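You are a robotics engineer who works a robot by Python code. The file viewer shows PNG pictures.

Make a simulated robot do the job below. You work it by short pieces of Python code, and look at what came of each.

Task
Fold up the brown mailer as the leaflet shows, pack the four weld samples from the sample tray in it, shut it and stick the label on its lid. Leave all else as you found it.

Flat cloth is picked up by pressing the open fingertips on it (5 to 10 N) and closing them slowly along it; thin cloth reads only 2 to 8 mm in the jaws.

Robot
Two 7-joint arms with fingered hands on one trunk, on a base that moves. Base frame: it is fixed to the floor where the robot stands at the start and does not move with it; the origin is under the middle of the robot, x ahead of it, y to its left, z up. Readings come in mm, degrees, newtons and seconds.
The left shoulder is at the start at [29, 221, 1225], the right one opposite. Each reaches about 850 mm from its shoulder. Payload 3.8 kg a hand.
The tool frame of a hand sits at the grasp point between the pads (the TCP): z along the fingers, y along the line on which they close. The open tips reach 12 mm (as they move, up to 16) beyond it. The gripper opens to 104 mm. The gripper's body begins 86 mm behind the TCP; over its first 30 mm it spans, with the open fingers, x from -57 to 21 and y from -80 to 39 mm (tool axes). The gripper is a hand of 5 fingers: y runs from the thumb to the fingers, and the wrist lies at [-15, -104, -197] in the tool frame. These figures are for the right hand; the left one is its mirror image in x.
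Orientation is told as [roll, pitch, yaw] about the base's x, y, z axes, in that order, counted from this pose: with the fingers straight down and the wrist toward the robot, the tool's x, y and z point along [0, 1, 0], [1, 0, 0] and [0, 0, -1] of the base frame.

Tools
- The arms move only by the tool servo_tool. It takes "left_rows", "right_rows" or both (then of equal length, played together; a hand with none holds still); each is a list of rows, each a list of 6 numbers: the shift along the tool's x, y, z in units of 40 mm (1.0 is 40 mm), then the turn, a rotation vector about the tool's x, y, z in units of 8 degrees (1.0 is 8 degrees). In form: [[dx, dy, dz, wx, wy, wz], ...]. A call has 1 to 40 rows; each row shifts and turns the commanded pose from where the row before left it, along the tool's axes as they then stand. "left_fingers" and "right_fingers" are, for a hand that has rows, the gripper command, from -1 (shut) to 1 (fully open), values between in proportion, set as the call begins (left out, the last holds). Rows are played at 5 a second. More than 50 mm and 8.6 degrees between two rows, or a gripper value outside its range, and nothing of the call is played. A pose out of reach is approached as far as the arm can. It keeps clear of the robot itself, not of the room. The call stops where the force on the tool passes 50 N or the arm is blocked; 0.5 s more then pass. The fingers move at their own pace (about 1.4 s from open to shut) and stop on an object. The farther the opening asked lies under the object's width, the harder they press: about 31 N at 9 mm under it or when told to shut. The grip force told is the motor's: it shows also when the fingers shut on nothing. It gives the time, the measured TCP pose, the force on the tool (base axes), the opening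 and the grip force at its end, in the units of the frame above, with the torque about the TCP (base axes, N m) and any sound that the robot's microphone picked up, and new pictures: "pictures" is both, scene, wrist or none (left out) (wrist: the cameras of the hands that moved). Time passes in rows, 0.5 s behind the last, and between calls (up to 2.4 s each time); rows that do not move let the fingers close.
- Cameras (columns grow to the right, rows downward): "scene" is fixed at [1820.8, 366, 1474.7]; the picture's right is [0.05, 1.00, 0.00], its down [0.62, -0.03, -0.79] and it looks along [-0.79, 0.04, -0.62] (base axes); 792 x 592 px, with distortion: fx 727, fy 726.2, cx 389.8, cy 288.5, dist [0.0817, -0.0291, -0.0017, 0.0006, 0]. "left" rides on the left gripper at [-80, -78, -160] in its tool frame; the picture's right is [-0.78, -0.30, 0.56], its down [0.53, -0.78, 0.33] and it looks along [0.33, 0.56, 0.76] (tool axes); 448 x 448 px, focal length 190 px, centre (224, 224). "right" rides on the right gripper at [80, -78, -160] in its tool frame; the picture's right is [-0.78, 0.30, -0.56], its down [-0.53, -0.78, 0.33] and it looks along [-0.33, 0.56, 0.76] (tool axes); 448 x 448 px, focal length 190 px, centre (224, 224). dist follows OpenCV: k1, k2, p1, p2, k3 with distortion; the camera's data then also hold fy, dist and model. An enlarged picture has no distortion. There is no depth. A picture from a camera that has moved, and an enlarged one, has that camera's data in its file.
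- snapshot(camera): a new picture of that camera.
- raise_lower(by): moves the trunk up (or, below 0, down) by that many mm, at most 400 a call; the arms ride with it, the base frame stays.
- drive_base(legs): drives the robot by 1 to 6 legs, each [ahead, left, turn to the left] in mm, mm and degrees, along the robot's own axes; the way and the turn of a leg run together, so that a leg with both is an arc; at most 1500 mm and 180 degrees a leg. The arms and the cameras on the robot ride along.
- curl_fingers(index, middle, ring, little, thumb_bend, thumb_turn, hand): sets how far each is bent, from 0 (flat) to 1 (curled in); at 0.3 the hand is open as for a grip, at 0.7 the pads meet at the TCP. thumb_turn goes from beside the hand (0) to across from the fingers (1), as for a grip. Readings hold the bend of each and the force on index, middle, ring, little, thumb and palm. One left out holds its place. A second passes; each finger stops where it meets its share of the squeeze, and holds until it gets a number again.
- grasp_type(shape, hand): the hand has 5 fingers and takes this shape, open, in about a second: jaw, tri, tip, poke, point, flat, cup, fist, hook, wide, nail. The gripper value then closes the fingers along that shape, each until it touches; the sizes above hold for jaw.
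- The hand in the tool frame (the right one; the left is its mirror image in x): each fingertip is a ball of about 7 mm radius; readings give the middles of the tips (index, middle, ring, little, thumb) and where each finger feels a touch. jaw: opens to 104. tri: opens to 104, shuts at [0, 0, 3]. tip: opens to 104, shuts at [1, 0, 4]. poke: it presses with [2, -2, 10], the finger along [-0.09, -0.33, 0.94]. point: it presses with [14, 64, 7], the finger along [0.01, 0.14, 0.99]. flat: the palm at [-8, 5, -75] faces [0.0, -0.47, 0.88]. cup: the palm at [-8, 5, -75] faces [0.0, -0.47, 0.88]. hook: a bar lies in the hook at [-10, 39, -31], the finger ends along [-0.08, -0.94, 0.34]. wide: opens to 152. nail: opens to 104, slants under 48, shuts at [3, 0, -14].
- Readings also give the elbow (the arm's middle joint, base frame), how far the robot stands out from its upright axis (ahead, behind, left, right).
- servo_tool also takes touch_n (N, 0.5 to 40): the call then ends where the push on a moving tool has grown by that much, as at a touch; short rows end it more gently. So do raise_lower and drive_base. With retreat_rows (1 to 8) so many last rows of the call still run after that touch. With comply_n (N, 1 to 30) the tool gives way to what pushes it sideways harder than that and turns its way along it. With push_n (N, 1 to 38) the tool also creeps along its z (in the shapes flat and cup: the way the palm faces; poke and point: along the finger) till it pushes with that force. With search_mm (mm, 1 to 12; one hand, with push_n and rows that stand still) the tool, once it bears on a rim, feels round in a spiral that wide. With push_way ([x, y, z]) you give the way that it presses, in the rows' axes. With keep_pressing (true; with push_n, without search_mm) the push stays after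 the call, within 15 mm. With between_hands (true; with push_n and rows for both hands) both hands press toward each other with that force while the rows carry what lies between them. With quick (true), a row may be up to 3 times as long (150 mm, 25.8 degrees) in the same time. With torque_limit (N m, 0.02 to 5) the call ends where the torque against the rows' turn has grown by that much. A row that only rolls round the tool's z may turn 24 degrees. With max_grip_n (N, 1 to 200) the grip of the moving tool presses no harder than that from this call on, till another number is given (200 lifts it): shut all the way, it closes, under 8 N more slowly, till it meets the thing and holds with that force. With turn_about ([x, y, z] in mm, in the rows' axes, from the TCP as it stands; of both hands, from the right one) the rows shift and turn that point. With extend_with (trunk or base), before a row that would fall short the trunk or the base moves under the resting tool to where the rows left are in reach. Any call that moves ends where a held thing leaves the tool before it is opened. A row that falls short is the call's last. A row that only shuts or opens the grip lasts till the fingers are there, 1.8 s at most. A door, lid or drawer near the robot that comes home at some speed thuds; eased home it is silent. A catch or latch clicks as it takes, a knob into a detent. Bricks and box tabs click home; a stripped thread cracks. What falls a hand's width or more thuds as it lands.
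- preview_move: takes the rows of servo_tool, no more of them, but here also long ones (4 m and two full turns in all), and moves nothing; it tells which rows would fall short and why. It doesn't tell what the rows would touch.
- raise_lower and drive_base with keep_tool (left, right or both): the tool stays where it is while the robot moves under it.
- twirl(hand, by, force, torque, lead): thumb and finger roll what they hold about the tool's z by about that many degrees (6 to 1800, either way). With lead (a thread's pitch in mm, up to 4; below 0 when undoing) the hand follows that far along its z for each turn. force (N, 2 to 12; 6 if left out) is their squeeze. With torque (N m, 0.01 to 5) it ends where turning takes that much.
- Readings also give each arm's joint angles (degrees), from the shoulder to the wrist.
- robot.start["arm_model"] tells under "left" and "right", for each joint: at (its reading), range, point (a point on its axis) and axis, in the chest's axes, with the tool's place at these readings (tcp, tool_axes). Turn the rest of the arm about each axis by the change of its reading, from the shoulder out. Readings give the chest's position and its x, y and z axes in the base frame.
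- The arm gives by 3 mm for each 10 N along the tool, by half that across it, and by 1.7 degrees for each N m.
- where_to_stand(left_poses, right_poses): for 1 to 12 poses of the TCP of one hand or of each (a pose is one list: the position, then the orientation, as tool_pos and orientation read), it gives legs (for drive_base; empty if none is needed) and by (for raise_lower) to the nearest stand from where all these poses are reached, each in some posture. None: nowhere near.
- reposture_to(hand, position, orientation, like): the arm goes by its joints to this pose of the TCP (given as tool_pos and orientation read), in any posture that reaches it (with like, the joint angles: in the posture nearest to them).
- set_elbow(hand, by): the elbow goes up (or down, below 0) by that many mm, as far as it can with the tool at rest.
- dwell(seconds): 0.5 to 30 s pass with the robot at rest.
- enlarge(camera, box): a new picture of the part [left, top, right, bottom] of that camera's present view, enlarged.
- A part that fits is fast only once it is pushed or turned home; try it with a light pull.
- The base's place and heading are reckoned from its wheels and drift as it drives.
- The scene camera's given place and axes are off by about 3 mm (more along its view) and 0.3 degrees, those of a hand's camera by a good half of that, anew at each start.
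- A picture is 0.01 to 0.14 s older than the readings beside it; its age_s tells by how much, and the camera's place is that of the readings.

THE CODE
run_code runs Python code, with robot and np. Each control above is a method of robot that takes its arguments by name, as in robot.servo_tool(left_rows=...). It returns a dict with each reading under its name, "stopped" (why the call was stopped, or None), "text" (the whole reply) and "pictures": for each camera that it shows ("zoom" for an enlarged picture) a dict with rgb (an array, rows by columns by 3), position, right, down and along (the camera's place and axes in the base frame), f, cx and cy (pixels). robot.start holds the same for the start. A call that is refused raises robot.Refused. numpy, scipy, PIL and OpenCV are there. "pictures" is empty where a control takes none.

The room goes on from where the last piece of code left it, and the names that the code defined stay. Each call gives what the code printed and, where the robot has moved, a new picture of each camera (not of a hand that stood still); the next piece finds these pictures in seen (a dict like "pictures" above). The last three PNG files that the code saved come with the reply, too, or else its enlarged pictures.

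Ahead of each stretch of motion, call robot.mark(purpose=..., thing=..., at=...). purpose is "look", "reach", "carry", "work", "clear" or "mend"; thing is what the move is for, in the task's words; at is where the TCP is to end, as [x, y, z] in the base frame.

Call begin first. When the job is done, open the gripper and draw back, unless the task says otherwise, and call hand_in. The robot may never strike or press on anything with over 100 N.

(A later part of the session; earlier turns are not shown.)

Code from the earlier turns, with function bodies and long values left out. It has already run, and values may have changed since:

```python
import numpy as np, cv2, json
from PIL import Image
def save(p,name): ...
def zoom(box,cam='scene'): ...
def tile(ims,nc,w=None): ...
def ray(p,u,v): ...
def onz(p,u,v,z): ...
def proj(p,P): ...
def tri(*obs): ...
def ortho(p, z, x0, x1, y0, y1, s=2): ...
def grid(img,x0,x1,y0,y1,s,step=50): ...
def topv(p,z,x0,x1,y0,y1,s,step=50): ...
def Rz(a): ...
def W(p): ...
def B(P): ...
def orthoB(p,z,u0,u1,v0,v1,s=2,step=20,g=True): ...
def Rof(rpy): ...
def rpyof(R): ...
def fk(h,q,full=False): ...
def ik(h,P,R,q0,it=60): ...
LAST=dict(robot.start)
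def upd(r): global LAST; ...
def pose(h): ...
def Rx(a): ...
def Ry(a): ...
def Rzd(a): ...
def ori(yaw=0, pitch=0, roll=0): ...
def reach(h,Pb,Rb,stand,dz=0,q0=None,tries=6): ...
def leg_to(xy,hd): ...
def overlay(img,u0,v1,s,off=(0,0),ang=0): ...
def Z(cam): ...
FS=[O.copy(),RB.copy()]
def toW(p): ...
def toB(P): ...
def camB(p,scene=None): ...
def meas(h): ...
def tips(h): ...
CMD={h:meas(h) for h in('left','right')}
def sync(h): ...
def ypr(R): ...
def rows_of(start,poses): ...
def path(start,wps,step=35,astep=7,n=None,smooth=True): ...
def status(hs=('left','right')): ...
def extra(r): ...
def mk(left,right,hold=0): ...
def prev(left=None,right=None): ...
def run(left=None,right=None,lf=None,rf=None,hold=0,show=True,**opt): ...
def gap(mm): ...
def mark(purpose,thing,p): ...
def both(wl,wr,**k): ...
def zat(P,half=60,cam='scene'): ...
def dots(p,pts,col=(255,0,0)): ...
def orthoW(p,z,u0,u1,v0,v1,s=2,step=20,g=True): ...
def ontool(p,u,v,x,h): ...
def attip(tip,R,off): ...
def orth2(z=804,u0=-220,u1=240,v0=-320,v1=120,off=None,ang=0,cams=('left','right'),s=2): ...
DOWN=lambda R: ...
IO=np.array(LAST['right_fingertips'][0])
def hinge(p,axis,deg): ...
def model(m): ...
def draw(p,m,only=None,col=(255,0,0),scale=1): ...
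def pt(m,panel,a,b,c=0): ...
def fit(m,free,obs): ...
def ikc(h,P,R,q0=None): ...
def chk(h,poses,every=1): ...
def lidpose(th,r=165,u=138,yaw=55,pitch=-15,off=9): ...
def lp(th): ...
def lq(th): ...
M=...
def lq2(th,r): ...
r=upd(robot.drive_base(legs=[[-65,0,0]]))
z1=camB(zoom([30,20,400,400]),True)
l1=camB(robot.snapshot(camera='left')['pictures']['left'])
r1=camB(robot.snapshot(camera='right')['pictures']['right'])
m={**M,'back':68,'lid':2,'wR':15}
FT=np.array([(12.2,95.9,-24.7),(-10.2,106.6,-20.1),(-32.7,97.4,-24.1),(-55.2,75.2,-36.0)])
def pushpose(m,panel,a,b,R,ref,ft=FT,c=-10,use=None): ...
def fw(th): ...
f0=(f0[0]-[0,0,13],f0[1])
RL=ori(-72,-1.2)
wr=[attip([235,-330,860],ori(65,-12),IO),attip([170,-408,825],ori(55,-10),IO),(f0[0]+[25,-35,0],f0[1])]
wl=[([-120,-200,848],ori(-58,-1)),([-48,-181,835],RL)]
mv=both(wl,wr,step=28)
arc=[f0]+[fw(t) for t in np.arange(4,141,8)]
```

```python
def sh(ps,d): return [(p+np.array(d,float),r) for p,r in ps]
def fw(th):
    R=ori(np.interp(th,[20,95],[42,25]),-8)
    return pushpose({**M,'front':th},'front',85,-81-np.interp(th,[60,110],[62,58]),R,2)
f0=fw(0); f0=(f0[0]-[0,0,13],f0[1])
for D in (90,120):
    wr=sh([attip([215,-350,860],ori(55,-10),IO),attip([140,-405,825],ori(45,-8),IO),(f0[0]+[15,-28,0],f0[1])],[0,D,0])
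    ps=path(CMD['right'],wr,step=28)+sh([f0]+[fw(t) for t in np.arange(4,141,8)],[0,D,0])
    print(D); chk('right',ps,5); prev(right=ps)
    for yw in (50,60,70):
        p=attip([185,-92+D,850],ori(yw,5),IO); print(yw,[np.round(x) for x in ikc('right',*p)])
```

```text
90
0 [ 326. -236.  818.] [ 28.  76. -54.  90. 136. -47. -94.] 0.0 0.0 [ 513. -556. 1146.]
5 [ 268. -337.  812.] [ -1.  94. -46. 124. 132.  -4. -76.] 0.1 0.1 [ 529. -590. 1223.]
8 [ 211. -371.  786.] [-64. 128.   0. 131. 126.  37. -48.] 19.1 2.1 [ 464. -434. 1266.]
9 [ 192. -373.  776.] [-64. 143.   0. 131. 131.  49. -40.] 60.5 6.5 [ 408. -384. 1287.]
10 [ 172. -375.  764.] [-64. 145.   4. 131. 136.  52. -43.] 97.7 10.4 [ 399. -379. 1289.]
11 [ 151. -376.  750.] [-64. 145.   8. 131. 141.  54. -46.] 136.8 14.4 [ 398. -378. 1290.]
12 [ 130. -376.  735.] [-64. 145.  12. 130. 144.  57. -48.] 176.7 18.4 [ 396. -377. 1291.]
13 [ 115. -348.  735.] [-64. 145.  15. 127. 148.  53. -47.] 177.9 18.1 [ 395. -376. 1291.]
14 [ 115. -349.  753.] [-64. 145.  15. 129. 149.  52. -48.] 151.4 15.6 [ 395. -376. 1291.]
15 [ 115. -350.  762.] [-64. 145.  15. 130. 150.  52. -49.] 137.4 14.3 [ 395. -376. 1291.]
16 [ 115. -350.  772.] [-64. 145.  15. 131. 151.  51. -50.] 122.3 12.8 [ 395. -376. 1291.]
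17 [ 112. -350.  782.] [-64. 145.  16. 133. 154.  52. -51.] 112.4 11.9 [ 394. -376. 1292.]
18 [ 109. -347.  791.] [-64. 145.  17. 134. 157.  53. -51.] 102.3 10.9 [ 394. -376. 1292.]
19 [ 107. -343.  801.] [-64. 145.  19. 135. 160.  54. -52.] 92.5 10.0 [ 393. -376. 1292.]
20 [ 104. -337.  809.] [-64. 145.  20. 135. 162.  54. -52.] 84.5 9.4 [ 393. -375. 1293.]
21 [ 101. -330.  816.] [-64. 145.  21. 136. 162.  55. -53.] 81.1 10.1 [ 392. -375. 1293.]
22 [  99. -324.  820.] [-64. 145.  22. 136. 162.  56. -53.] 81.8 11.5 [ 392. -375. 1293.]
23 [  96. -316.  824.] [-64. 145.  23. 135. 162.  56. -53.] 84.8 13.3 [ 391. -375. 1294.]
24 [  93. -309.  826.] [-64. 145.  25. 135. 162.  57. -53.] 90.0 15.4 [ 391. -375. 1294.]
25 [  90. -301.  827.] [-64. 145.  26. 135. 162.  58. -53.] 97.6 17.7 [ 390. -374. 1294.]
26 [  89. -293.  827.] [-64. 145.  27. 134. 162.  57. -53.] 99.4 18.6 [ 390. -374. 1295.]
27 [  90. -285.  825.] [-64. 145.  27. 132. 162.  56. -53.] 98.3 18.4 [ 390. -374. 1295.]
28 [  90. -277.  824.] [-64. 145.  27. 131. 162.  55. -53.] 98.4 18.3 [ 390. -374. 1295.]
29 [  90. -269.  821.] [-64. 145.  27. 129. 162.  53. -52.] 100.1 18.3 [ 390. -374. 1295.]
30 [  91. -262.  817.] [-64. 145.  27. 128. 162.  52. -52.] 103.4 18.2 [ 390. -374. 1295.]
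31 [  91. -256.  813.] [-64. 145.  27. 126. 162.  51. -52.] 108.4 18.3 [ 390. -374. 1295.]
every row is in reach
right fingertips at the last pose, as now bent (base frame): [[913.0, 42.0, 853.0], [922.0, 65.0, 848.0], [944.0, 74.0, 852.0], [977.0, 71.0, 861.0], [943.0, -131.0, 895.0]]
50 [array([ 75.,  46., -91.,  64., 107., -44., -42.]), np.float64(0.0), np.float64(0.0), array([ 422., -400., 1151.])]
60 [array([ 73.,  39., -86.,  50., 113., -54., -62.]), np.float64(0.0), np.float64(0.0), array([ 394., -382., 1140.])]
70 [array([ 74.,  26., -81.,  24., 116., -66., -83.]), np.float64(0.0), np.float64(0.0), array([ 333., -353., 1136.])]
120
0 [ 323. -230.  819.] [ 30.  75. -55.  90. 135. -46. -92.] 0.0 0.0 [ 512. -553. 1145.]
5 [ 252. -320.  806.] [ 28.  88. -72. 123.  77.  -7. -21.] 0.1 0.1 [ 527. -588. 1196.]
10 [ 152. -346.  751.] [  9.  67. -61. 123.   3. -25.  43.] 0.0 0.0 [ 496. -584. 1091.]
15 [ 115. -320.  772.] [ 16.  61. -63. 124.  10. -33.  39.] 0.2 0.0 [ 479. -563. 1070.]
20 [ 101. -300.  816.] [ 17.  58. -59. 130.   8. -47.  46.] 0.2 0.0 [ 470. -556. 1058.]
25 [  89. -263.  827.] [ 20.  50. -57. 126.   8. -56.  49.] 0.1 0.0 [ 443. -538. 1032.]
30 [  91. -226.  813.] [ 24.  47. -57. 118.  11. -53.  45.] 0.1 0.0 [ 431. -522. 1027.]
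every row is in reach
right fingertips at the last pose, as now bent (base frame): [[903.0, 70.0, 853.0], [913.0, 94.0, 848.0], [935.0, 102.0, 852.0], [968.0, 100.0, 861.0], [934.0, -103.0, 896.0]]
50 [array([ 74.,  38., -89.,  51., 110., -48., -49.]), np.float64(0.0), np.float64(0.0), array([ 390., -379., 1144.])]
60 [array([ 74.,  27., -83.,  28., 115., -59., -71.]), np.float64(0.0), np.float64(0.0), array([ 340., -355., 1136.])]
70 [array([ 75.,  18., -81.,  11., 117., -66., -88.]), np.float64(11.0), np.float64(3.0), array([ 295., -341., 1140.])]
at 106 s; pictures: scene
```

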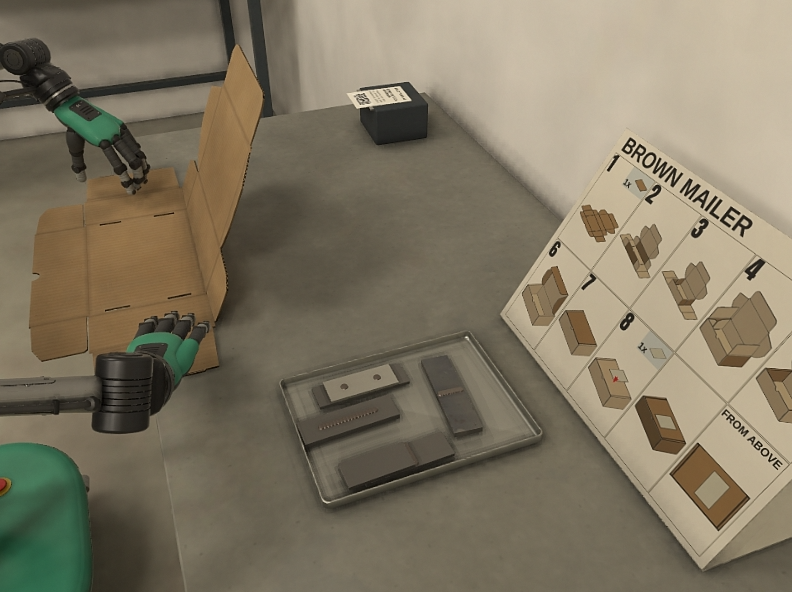

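```python
mark('reach','front wall of the mailer',meas('right')[0]+[0,-100,0])
r=upd(robot.drive_base(legs=[[-100,0,0]])); extra(r); sync('left');sync('right'); status()
def snap(c): return camB(robot.snapshot(camera=c)['pictures'][c],c=='scene')
l1=snap('left'); r1=snap('right')
Image.fromarray(np.hstack([draw(l1,M,scale=2),draw(r1,M,scale=2)])).save('a.png')
r=upd(robot.grasp_type(shape='flat',hand='right'))
wr=[attip([205,-355,862],ori(48,-5),IO),attip([135,-408,825],ori(40,-5),IO),(f0[0]+[12,-28,0],f0[1])]
wl=[([-130,-240,848],ori(-58,-1)),([-48,-181,835],RL)]
mv=both(wl,wr,step=28); prev(**mv); chk('right',mv['right'],2)
```

```text
left tcp [-199.5 -330.7  841. ] ypr [-42.   -0.6  -0.2] cmd-err [0. 0. 0.] F [-0.9  0.4  0. ] gap 90.4 ff [0.0, 0.0, 0.0, 0.1, 0.0, 0.1] elbow [-400. -705. 1006.] q [  1.  43. -11. 116.  54. -63. -19.]
    idx [-160.1 -296.   836.3] mid [-172.1 -284.8  838.1] ring [-184.5 -272.1  841.4] thumb [-234.9 -370.1  837.7]
right tcp [ 332.9 -312.6  818.3] ypr [ 75.  -15.1   0.1] cmd-err [0. 0. 0.] F [-0.3 -0.2 -0.1] gap 165.9 ff [0.0, 0.1, 0.0, 0.1, 0.0, 0.0] elbow [ 504. -631. 1126.] q [ 35.  69. -56.  80. 135. -57. -97.]
    idx [ 246.4 -302.6  867.6] mid [ 241.9 -276.9  863.9] ring [ 256.1 -257.3  866.7] thumb [ 368.4 -434.4  891.7]
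every row is in reach
left fingertips at the last pose, as now bent (base frame): [[874.0, 38.0, 831.0], [864.0, 51.0, 833.0], [855.0, 66.0, 836.0], [845.0, 77.0, 853.0], [785.0, -19.0, 831.0]]
right fingertips at the last pose, as now bent (base frame): [[999.0, -170.0, 775.0], [1001.0, -145.0, 770.0], [1019.0, -130.0, 774.0], [1051.0, -123.0, 783.0], [1020.0, -219.0, 791.0]]
0 [ 325. -335.  824.] [ 31.  76. -56.  92. 135. -46. -91.] 0.0 0.0 [ 516. -657. 1150.]
2 [ 304. -377.  829.] [ 29.  87. -62. 110. 128. -26. -74.] 0.0 0.0 [ 529. -684. 1195.]
4 [ 278. -414.  829.] [ 26.  92. -65. 124.  81. -13. -21.] 0.0 0.0 [ 531. -696. 1216.]
6 [ 244. -451.  815.] [ 27.  91. -73. 132.  24. -14.  35.] 0.0 0.0 [ 531. -697. 1210.]
8 [ 206. -472.  793.] [ 25.  84. -78. 134.  -1. -24.  58.] 0.0 0.0 [ 526. -687. 1175.]
10 [ 167. -471.  768.] [ 23.  75. -78. 130.  -7. -28.  60.] 0.0 0.0 [ 512. -674. 1129.]
12 [ 127. -466.  735.] [ 21.  64. -79. 123. -12. -30.  60.] 0.0 0.0 [ 489. -662. 1082.]
at 109 s; pictures: scene, right, left, a.png
```

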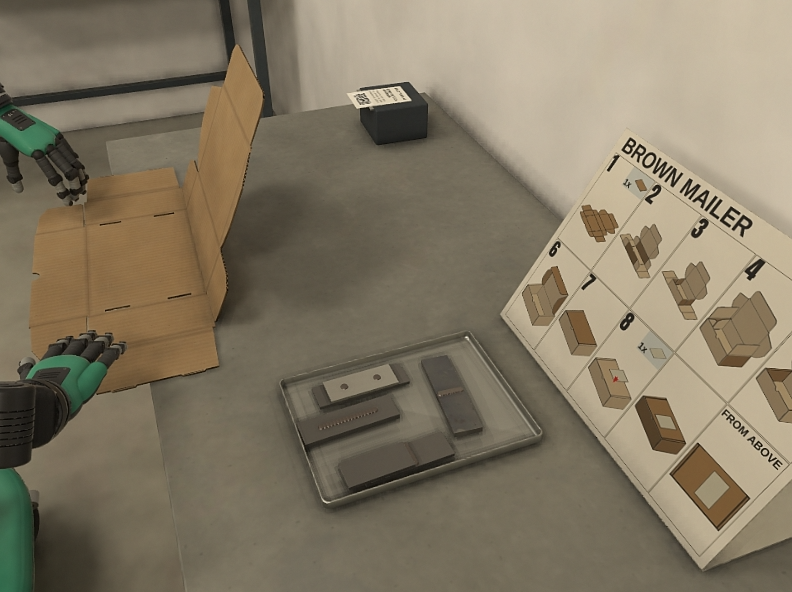

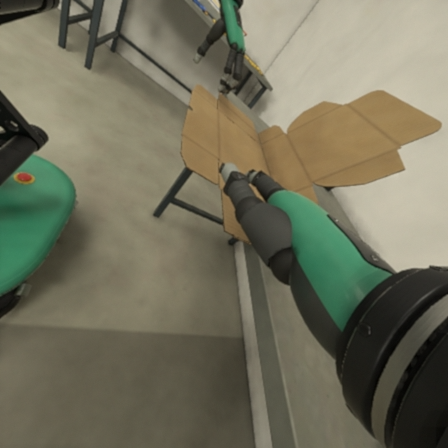

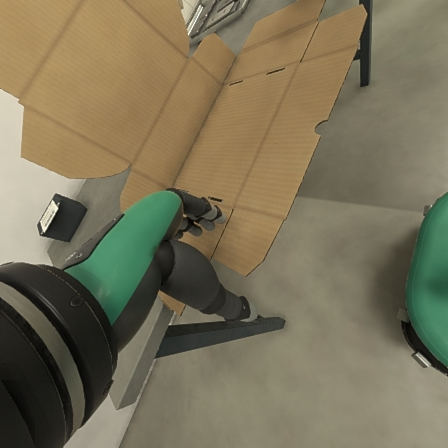

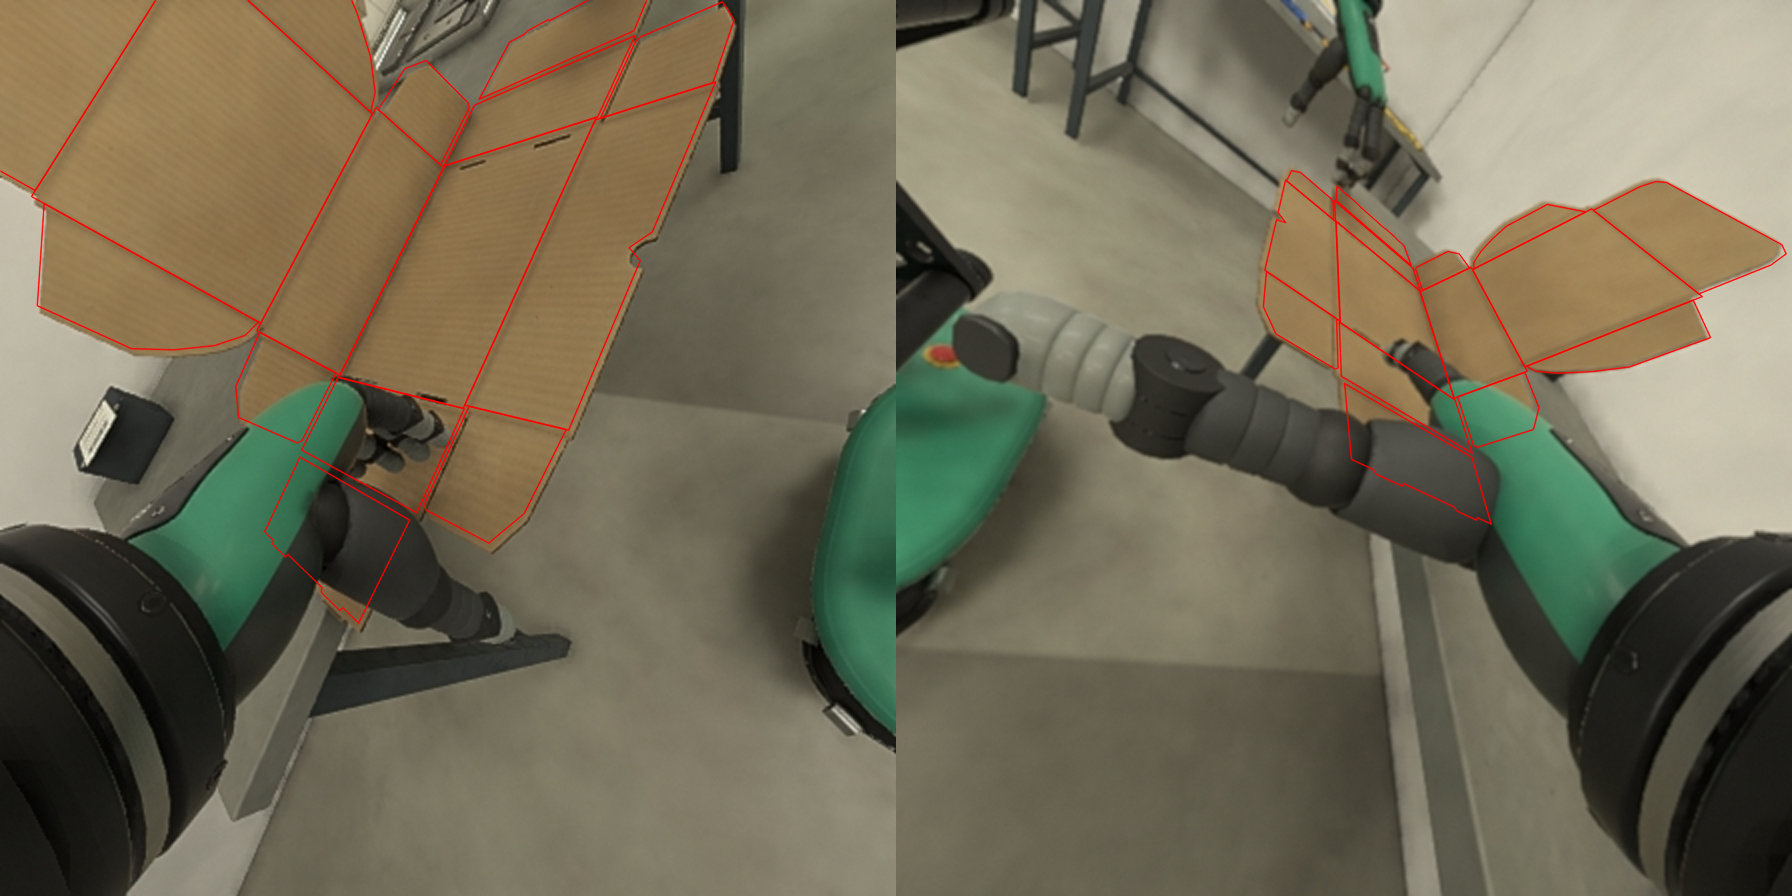

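```python
M.update(v=-203)
f0=fw(0); f0=(f0[0]-[0,0,13],f0[1])
wr=[attip([205,-360,865],ori(48,-3),IO),attip([135,-420,828],ori(40,-5),IO),(f0[0]+[12,-32,0],f0[1])]
wl=[([-130,-240,848],ori(-58,-1)),([-48,-183,835],RL)]
mark('reach','front wall of the mailer',f0[0])
r=run(**both(wl,wr,step=26))
sync('left'); sync('right')
r=run(left=path(CMD['left'],[([-48,-183,821],RL)],step=7),hold=6,push_n=16,keep_pressing=True)
print(LAST['right_fingertips'])
```

```text
>> None | left joints allow a turn about the tool's z of: [30.0, -160.0] | right joints allow a turn about the tool's z of: [140.0, -50.0]
left tcp [ -47.9 -183.8  835.7] ypr [-71.7  -1.2   0.1] cmd-err [ 0.1 -0.8  0.7] F [-0.3 -0.4  0.1] gap 90.4 ff [0.0, 0.1, 0.0, 0.0, 0.0, 0.1] elbow [-261. -513. 1028.] q [ 45.  14. -34.  64.  62. -71. -54.]
    idx [   3.6 -173.2  831.5] mid [  -1.3 -157.5  833.4] ring [  -5.8 -140.4  836.8] thumb [ -98.1 -200.5  831.9]
right tcp [ 128.6 -475.4  734.1] ypr [42.2 -8.  -0.1] cmd-err [ 1.5 -3.  -1.3] F [0.1 0.1 0.9] gap 96.2 ff [0.1, 0.0, 0.1, 0.0, 0.0, 0.1] elbow [ 488. -658. 1089.] q [ 25.  65. -84. 123. -16. -30.  64.]
    idx [  57.6 -416.2  772.3] mid [  68.1 -392.5  767.3] ring [  90.4 -383.4  771.3] thumb [  65.7 -465.9  788.4]
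  >> None | left_mean force: [-0.34, -3.4, 17.62] | left_still pressing with: 16 | left_touch: [-, [8.1, 53.6, 11.8], -, -, [-3.0, -60.1, 9.3]] | right_mean force: [0.12, 0.04, 0.28] | left joints allow a turn about the tool's z of: [30.0, -160.0]
left tcp [ -46.8 -182.7  813.9] ypr [-72.3  -1.3   0.3] cmd-err [0. 0. 0.] F [-2.8 -4.8 16.6] gap 89.4 ff [0.0, 7.6, 0.0, 0.0, 8.5, 0.0] elbow [-255. -512. 1029.] q [ 46.  13. -34.  59.  62. -68. -58.]
    idx [   4.7 -171.4  811.2] mid [-5.000e-01 -1.562e+02  8.106e+02] ring [  -4.3 -139.7  815.2] thumb [ -98.9 -199.3  809.2]
[[12.8, 96.0, -25.1], [-10.9, 105.7, -18.7], [-33.5, 98.1, -23.7], [-55.2, 75.2, -36.0], [40.2, 56.4, -47.0]]
at 115 s; pictures: scene, right, left
```

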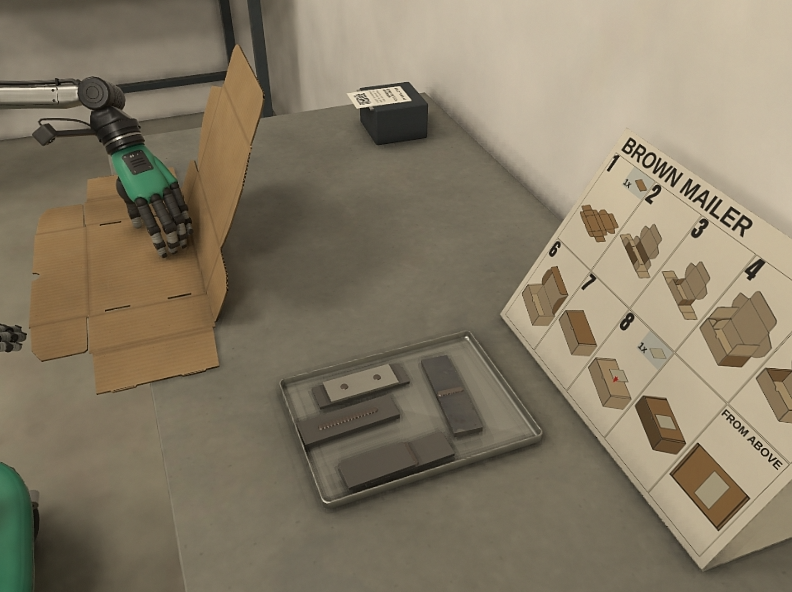

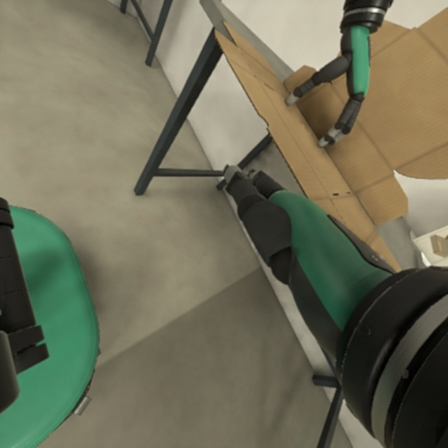

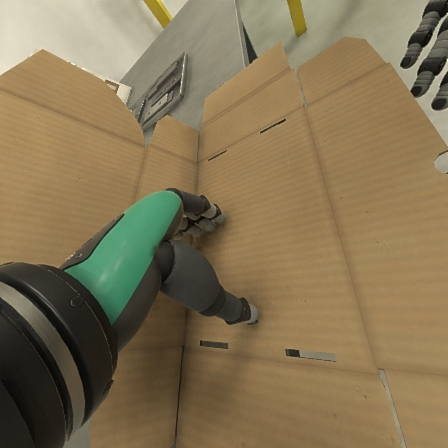

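```python
def fw(th):
    R=ori(np.interp(th,[20,95],[42,25]),-8)
    return pushpose({**M,'front':th},'front',78,-81-np.interp(th,[60,110],[61,58]),R,2)
f0=fw(0); f0=(f0[0]-[0,0,13],f0[1])
ps=path(CMD['right'],[f0],step=18)+[fw(t) for t in np.arange(2,127,9.5)]
prev(right=ps)
mark('work','front wall of the mailer',fw(138)[0])
r=run(right=ps,hold=2)
z1=camB(zoom([30,100,300,400]),True); l1=snap('left')
m={**M,'front':122}
Image.fromarray(np.hstack([draw(z1,m),draw(l1,m,scale=588/448)])).save('a.png')
```

```text
every row is in reach
right fingertips at the last pose, as now bent (base frame): [[936.0, -57.0, 860.0], [946.0, -33.0, 856.0], [968.0, -24.0, 859.0], [1000.0, -27.0, 868.0], [945.0, -107.0, 876.0]]
  >> None | left_mean force: [1.86, 3.51, 14.43] | left_still pressing with: 16 | left_touch: [-, [8.0, 51.9, 12.2], -, -, [-2.1, -58.5, 10.4]] | right_mean force: [1.46, -2.87, 1.25] | right_touch: [-, [-13.4, 112.7, -18.2], [-38.9, 105.7, -24.8], -, -] | right joints allow a turn about the tool's z of: [100.0, -50.0]
right tcp [  81.3 -358.6  826.2] ypr [25.2 -8.4  0.1] cmd-err [-2.1  1.3  6. ] F [-0.5 -3.9  1.6] gap 96.2 ff [0.0, 2.2, 1.5, 0.0, 0.0, 0.0] elbow [ 452. -592. 1068.] q [ 40.  53. -77. 124.   7. -54.  62.]
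    idx [  30.9 -281.4  865.1] mid [  47.1 -262.8  860.7] ring [  72.6 -259.   866.3] thumb [  24.2 -331.4  881. ]
at 119 s; pictures: scene, right, a.png
```

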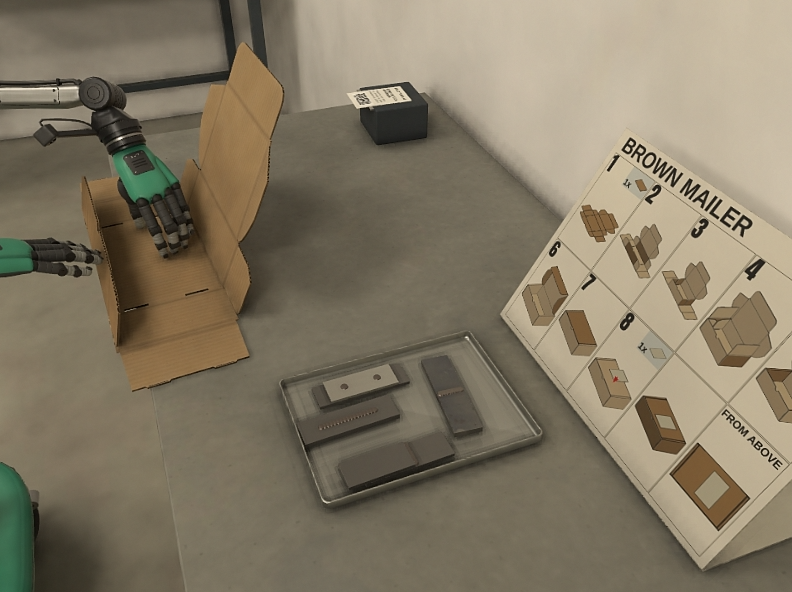

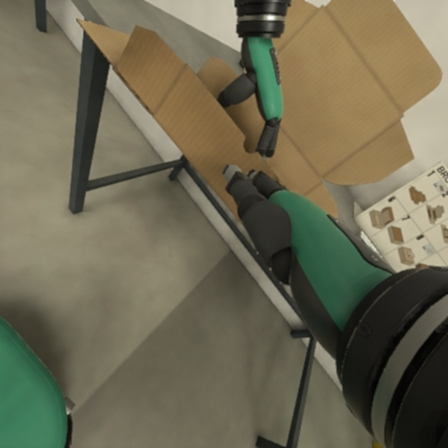

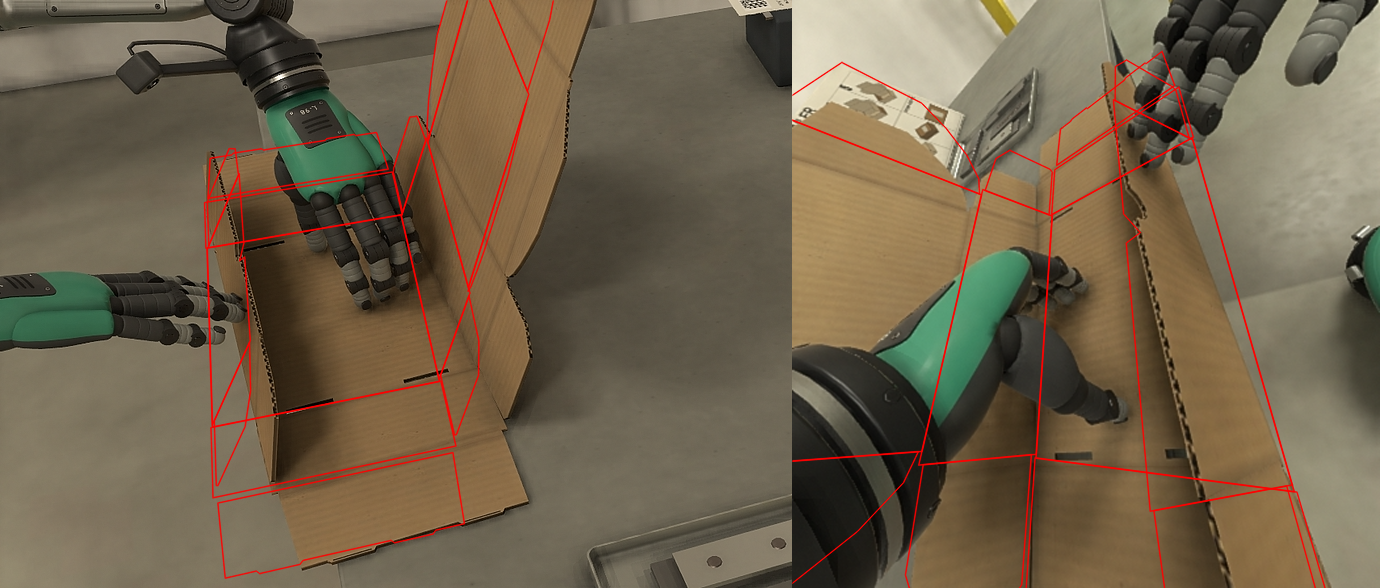

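```python
M=fit({**M,'front':115},['u','v','yaw','front','back'],[(z1,'base',118,43.5,426,377),(z1,'base',118,-43.5,311,405),(z1,'base',-118,-43.5,263,246),(z1,'iR',283,76,527,501),(z1,'iR',283,-76,303,565),(z1,'lid',114,160,509,277),(z1,'efR',197.5,-141,277,428),(z1,'efL',-174,-154,213,153)])
m2=fit(M,['u','v','yaw','front'],[(l1,'base',-118,43.5,214.5,348),(l1,'base',118,43.5,204,163),(l1,'front',0,-149,268,163),(l1,'front',-121.5,-159,314,379)])
Image.fromarray(np.hstack([draw(z1,M),draw(l1,M,scale=588/448)])).save('a.png')
```

```text
{'u': 2.3, 'v': -184.6, 'yaw': 3.2, 'front': 105.8, 'back': 62.9} res mm [ 1.1  0.3 -1.6  2.6 -0.4  0.6  2.8  1.6 -2.1  4.8  0.4 -2.1  0.7 -7.2
 -1.  -3.7]
{'u': -0.3, 'v': -192.2, 'yaw': 3.7, 'front': 106.6} res mm [ 1.4  0.2  0.8  1.  -1.5 -3.6 -0.7  1.1]
at 119 s; pictures: a.png
```

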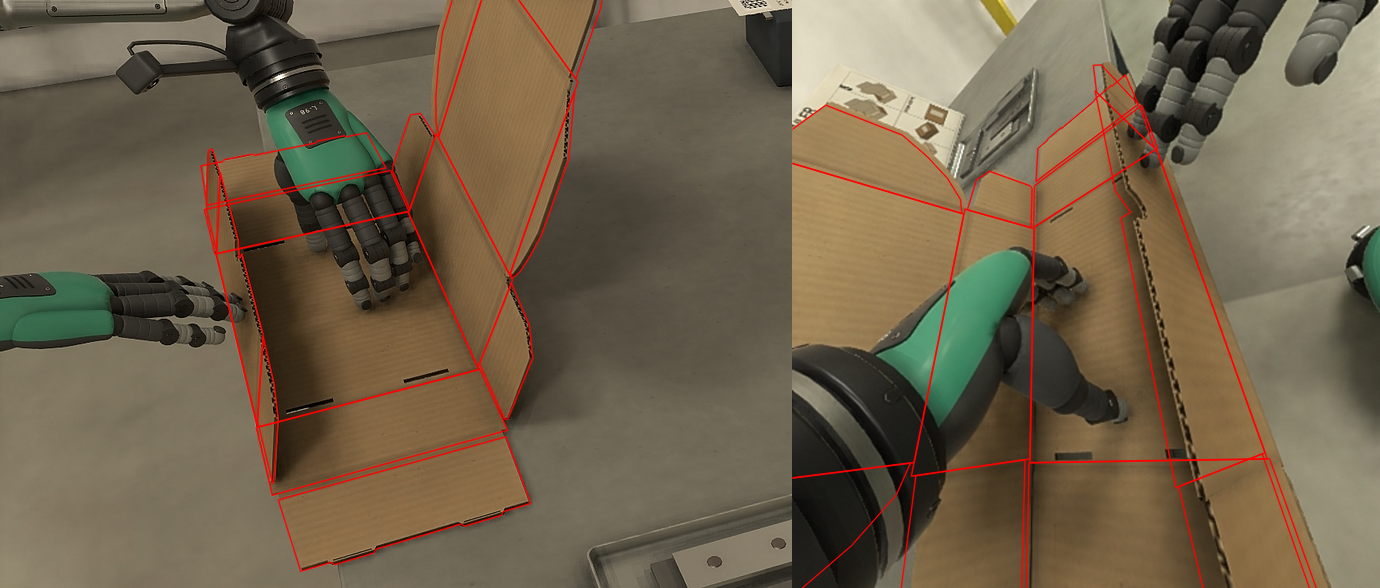

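```python
FS[0]=FS[0]+np.array([2.5,7,0])@FS[1].T
M.update(u=0,v=-192,yaw=3.5,back=64)
def fw(th,a): return pushpose({**M,'front':th},'front',a,-81-58,ori(27,-8),2)
sync('right')
ps=[fw(106,55),fw(107,35),fw(110,18),fw(116,10),fw(123,8),fw(130,8),fw(136,8),fw(140,8)]
prev(right=ps)
mark('work','front wall of the mailer',ps[-1][0])
r=run(right=ps,hold=3)
z1=camB(zoom([30,100,300,400]),True); l1=snap('left')
m={**M,'front':135}
Image.fromarray(np.hstack([draw(z1,m),draw(l1,m,scale=588/448)])).save('a.png')
```

```text
every row is in reach
right fingertips at the last pose, as now bent (base frame): [[872.0, -53.0, 847.0], [881.0, -30.0, 842.0], [903.0, -18.0, 848.0], [935.0, -22.0, 853.0], [882.0, -103.0, 863.0]]
  >> None | left_mean force: [0.29, 2.41, 15.82] | left_still pressing with: 16 | left_touch: [-, [8.4, 54.0, 12.1], -, -, [-2.9, -59.0, 8.9]] | right_mean force: [1.3, -2.75, 1.39] | right_touch: [-, [-14.0, 115.2, -19.6], -, -, -] | right joints allow a turn about the tool's z of: [100.0, -50.0]
right tcp [  24.9 -335.8  812.2] ypr [26.8 -8.4  0. ] cmd-err [ 1.  -2.3 -1.3] F [ 0.5 -2.5  0.8] gap 96.2 ff [0.1, 3.3, 0.0, 0.0, 0.1, 0.0] elbow [ 403. -560. 1042.] q [ 43.  40. -78. 114.   8. -56.  60.]
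    idx [ -27.7 -260.1  851.1] mid [ -12.6 -239.5  849.1] ring [  11.7 -237.   851.5] thumb [ -33.1 -310.3  866.9]
at 122 s; pictures: scene, right, a.png
```

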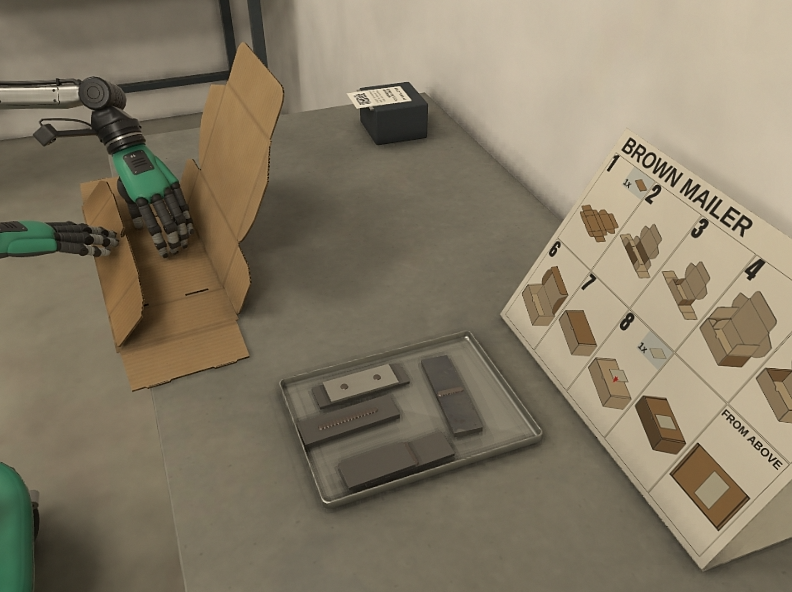

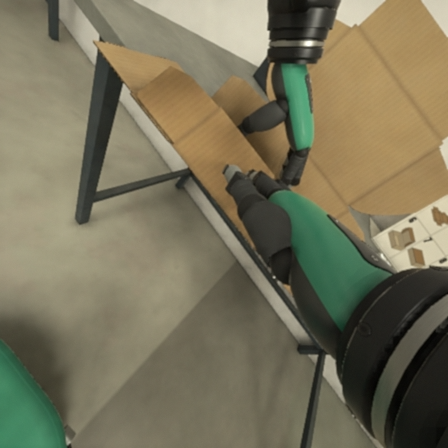

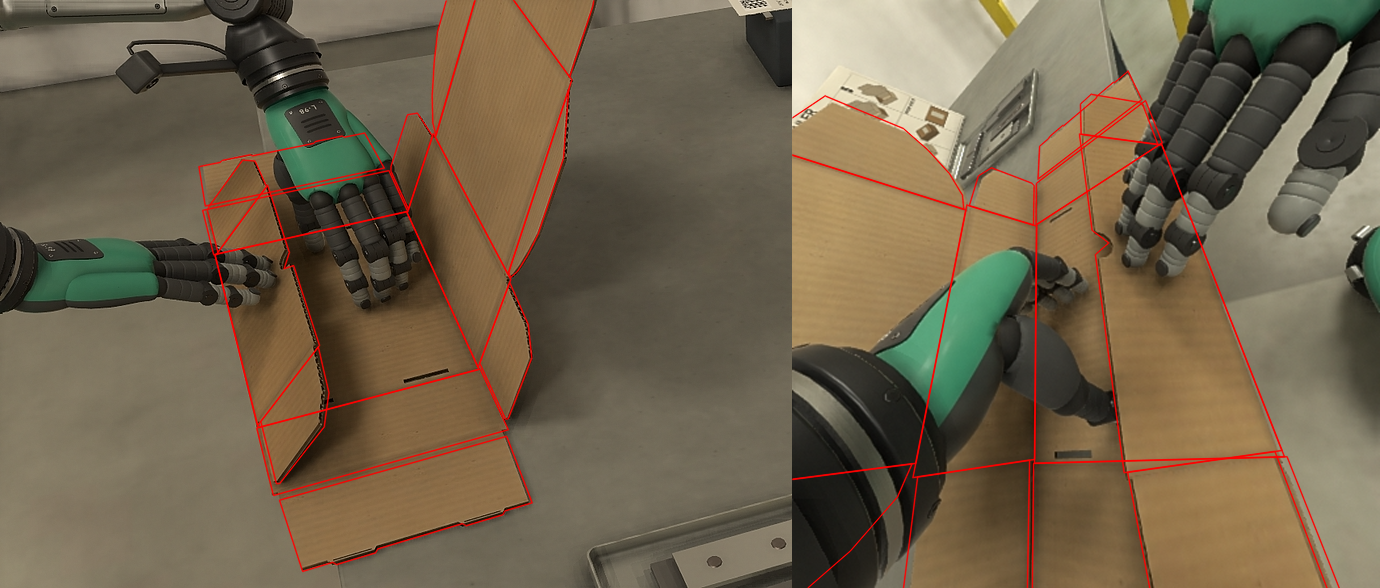

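```python
ps=[fw(t,8) for t in (143,146,149,152,155,158)]
r=run(right=ps,touch_n=3.5)
z1=camB(zoom([30,100,300,400]),True); l1=snap('left')
m={**M,'front':140}
Image.fromarray(np.hstack([draw(z1,m),draw(l1,m,scale=588/448)])).save('a.png')
```

```text
>> stopped in row 4 (right hand): the force on the tool changed by as much as was asked; the commanded pose now lies on the row's line, as far along as the tool got | left_still pressing with: 16 | left_touch: [-, [7.0, 54.3, 11.6], -, -, [-3.3, -60.2, 8.8]] | right_touch: [-, [-14.5, 113.3, -17.6], -, -, -] | right joints allow a turn about the tool's z of: [100.0, -50.0] | stopped in row 4 (right hand): the force on the tool changed by as much as was asked; the commanded pose now lies on the row's line, as far along as the tool got
right tcp [  24.5 -331.4  810.9] ypr [27.6 -9.2 -0.1] cmd-err [0. 0. 0.] F [ 0.1 -2.5  1.8] gap 96.2 ff [0.1, 3.5, 0.1, 0.0, 0.0, 0.0] elbow [ 402. -560. 1040.] q [ 42.  40. -78. 114.   7. -55.  59.]
    idx [ -28.9 -256.9  851. ] mid [ -12.  -236.7  846.2] ring [  10.2 -233.3  851.5] thumb [ -33.5 -307.4  866.2]
at 123 s; pictures: scene, right, a.png
```

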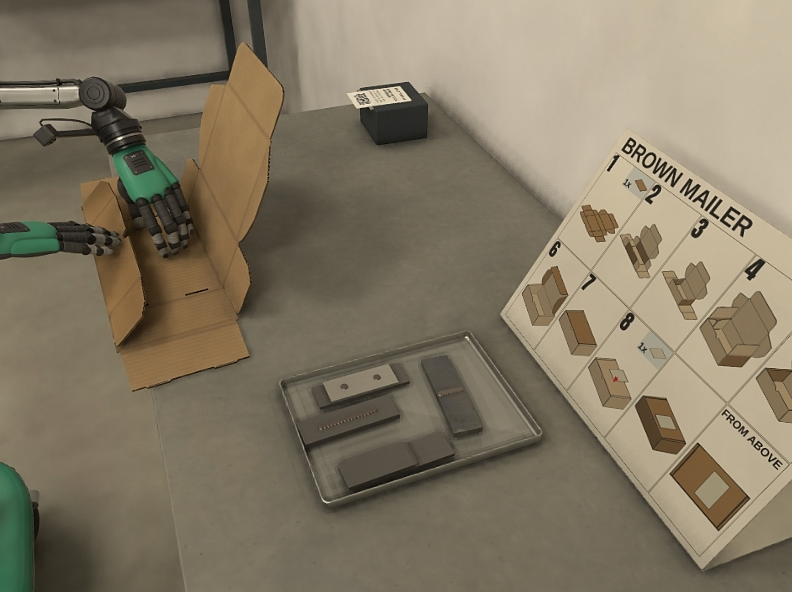

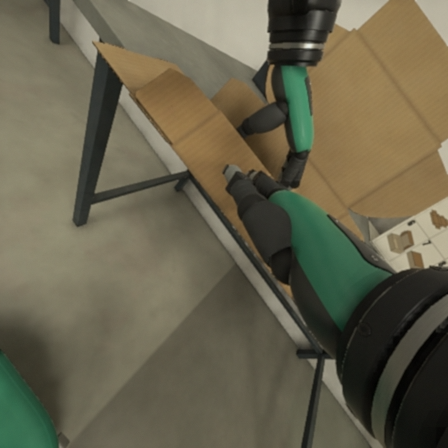

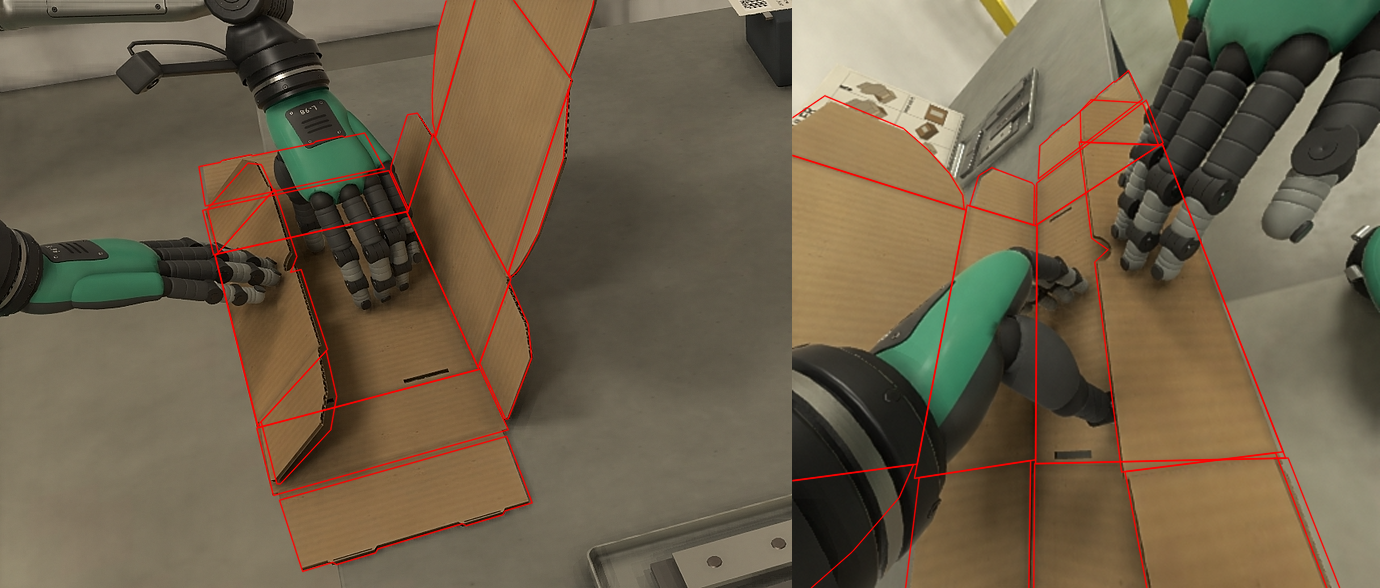

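```python
def ef(e,w0=74):
    m={**M,'front':w0+14*np.cos(np.radians(max(e,0))),'efR':e}
    R=ori(np.interp(e,[0,20,90,135],[20,25,88,98]),8)
    return pushpose(m,'efR',121.5+np.interp(e,[0,100,135],[52,56,70]),-81-40,R,1)
e0=pushpose({**M,'front':72},'efR',121.5+52,-81-40,ori(20,8),1,c=-22)
sync('right')
ps=[fw(t,8) for t in (125,110,95,80,66)]
ps+=path(ps[-1],[(ps[-1][0]+[50,-20,12],ori(24,0)),e0],step=25)
prev(right=ps+[ef(e) for e in np.arange(0,146,7.5)]); chk('right',ps+[ef(e) for e in np.arange(0,146,7.5)],4)
mark('reach','front right ear of the mailer',e0[0])
r=run(right=ps)
z1=camB(zoom([30,100,300,400]),True); l1=snap('left')
m={**M,'front':74}
Image.fromarray(np.hstack([draw(z1,m),draw(l1,m,scale=588/448)])).save('a.png')
```

```text
every row is in reach
right fingertips at the last pose, as now bent (base frame): [[985.0, -15.0, 867.0], [968.0, 2.0, 859.0], [964.0, 24.0, 864.0], [974.0, 54.0, 878.0], [1029.0, -25.0, 895.0]]
0 [  25. -346.  821.] [ 42.  41. -78. 117.   8. -59.  60.] 0.0 0.0 [ 406. -564. 1043.]
4 [  28. -403.  816.] [ 37.  44. -81. 125.  -0. -63.  64.] 0.0 0.0 [ 419. -588. 1036.]
8 [ 104. -423.  829.] [ 39.  57. -78. 133.  15. -65.  61.] 0.0 0.0 [ 467. -606. 1081.]
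12 [ 186. -410.  831.] [ 42.  71. -75. 133.  29. -56.  55.] 0.0 0.0 [ 504. -634. 1133.]
16 [ 214. -363.  840.] [ 47.  71. -73. 124.  43. -52.  41.] 0.0 0.0 [ 504. -625. 1143.]
20 [ 243. -317.  842.] [ 54.  69. -74. 109.  73. -46.  -7.] 0.0 0.0 [ 499. -608. 1148.]
24 [ 249. -262.  849.] [ 60.  56. -72.  87.  95. -59. -53.] 0.0 0.0 [ 464. -558. 1132.]
28 [ 227. -232.  857.] [ 65.  45. -72.  73.  99. -70. -71.] 0.1 0.0 [ 424. -516. 1126.]
32 [ 193. -227.  861.] [ 67.  40. -73.  70.  99. -73. -75.] 0.1 0.0 [ 401. -498. 1125.]
33 [ 187. -232.  860.] [ 66.  40. -73.  72.  99. -72. -73.] 0.1 0.0 [ 402. -499. 1124.]
  >> None | left_still pressing with: 16 | left_touch: [-, [7.1, 53.7, 11.8], -, -, [-3.0, -60.8, 9.2]] | right joints allow a turn about the tool's z of: [120.0, -220.0]
right tcp [ 208.2 -401.3  830.1] ypr [19.2  9.5 -0.3] cmd-err [ 0.6 -0.5 -0.6] F [-0.6  0.2 -0.4] gap 96.2 ff [0.0, 0.1, 0.0, 0.1, 0.0, 0.0] elbow [ 507. -634. 1135.] q [ 41.  72. -72. 131.  35. -57.  51.]
    idx [ 163.5 -312.3  838.9] mid [ 183.3 -296.   832.5] ring [ 204.7 -295.9  838.3] thumb [ 149.2 -354.8  866.9]
at 127 s; pictures: scene, right, a.png
```

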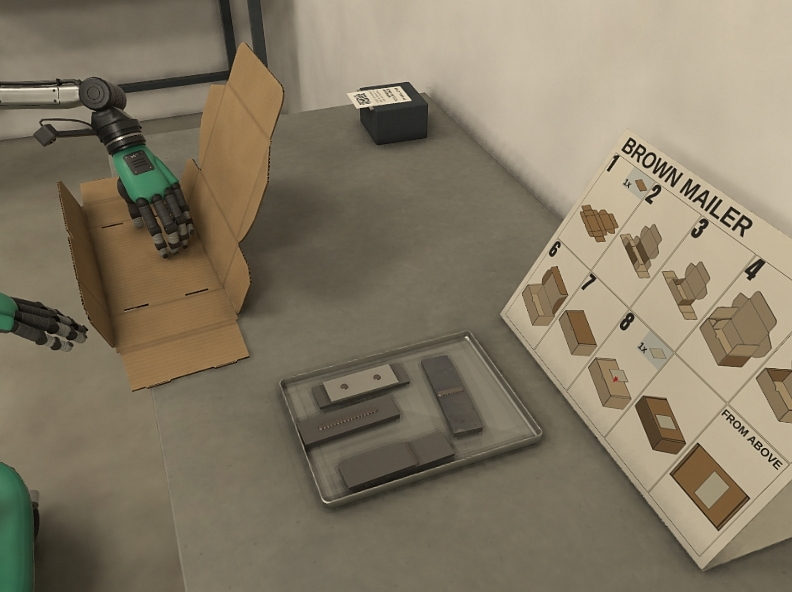

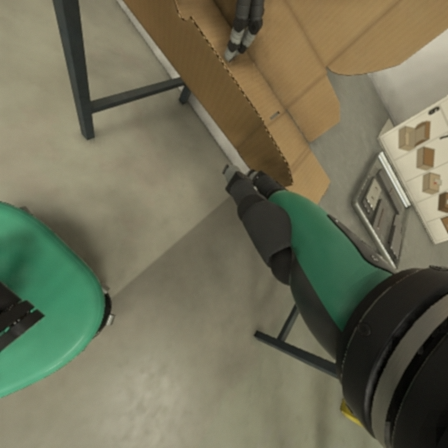

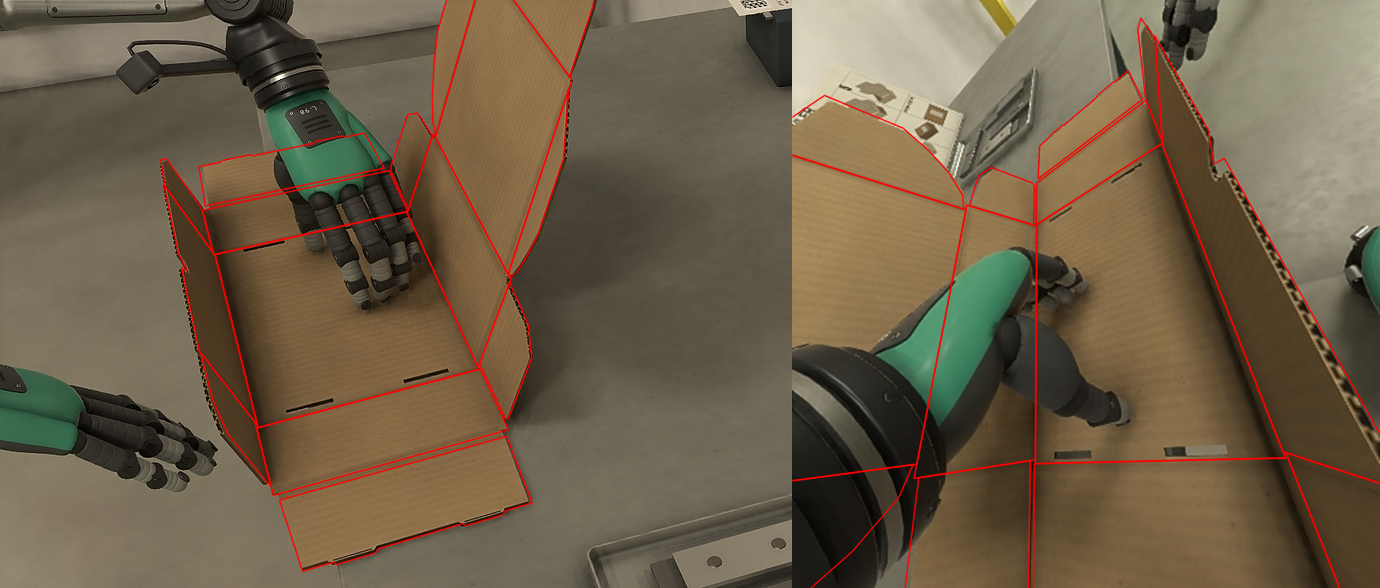

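```python
M.update(front=74)
ps=[ef(e) for e in np.arange(0,143,7.5)]
mark('work','front right ear of the mailer',ps[-1][0])
r=run(right=ps,hold=2)
z1=camB(zoom([30,130,300,400]),True); l1=snap('left')
m={**M,'front':64,'efR':135}
Image.fromarray(np.hstack([draw(z1,m),draw(l1,m,scale=588/448)])).save('a.png')
```

```text
>> None | left_mean force: [0.41, 0.37, 16.65] | left_still pressing with: 16 | left_touch: [-, [7.8, 53.9, 11.8], -, -, [-3.0, -58.6, 8.7]] | right_mean force: [0.28, 0.6, 0.54] | right_touch: [[15.1, 103.9, -23.0], -, -, -, -] | right joints allow a turn about the tool's z of: [230.0, -70.0]
right tcp [ 189.5 -234.   856.1] ypr [97.2  8.5  1.4] cmd-err [ 2.2 -1.7 -4.1] F [1.4 1.6 0.2] gap 96.2 ff [0.8, 0.1, 0.0, 0.0, 0.0, 0.0] elbow [ 399. -499. 1116.] q [ 65.  39. -70.  71.  96. -74. -72.]
    idx [  92.7 -257.1  867.1] mid [  81.3 -235.8  860.1] ring [  85.9 -214.8  865.1] thumb [ 132.  -280.7  895.2]
at 132 s; pictures: scene, right, a.png
```

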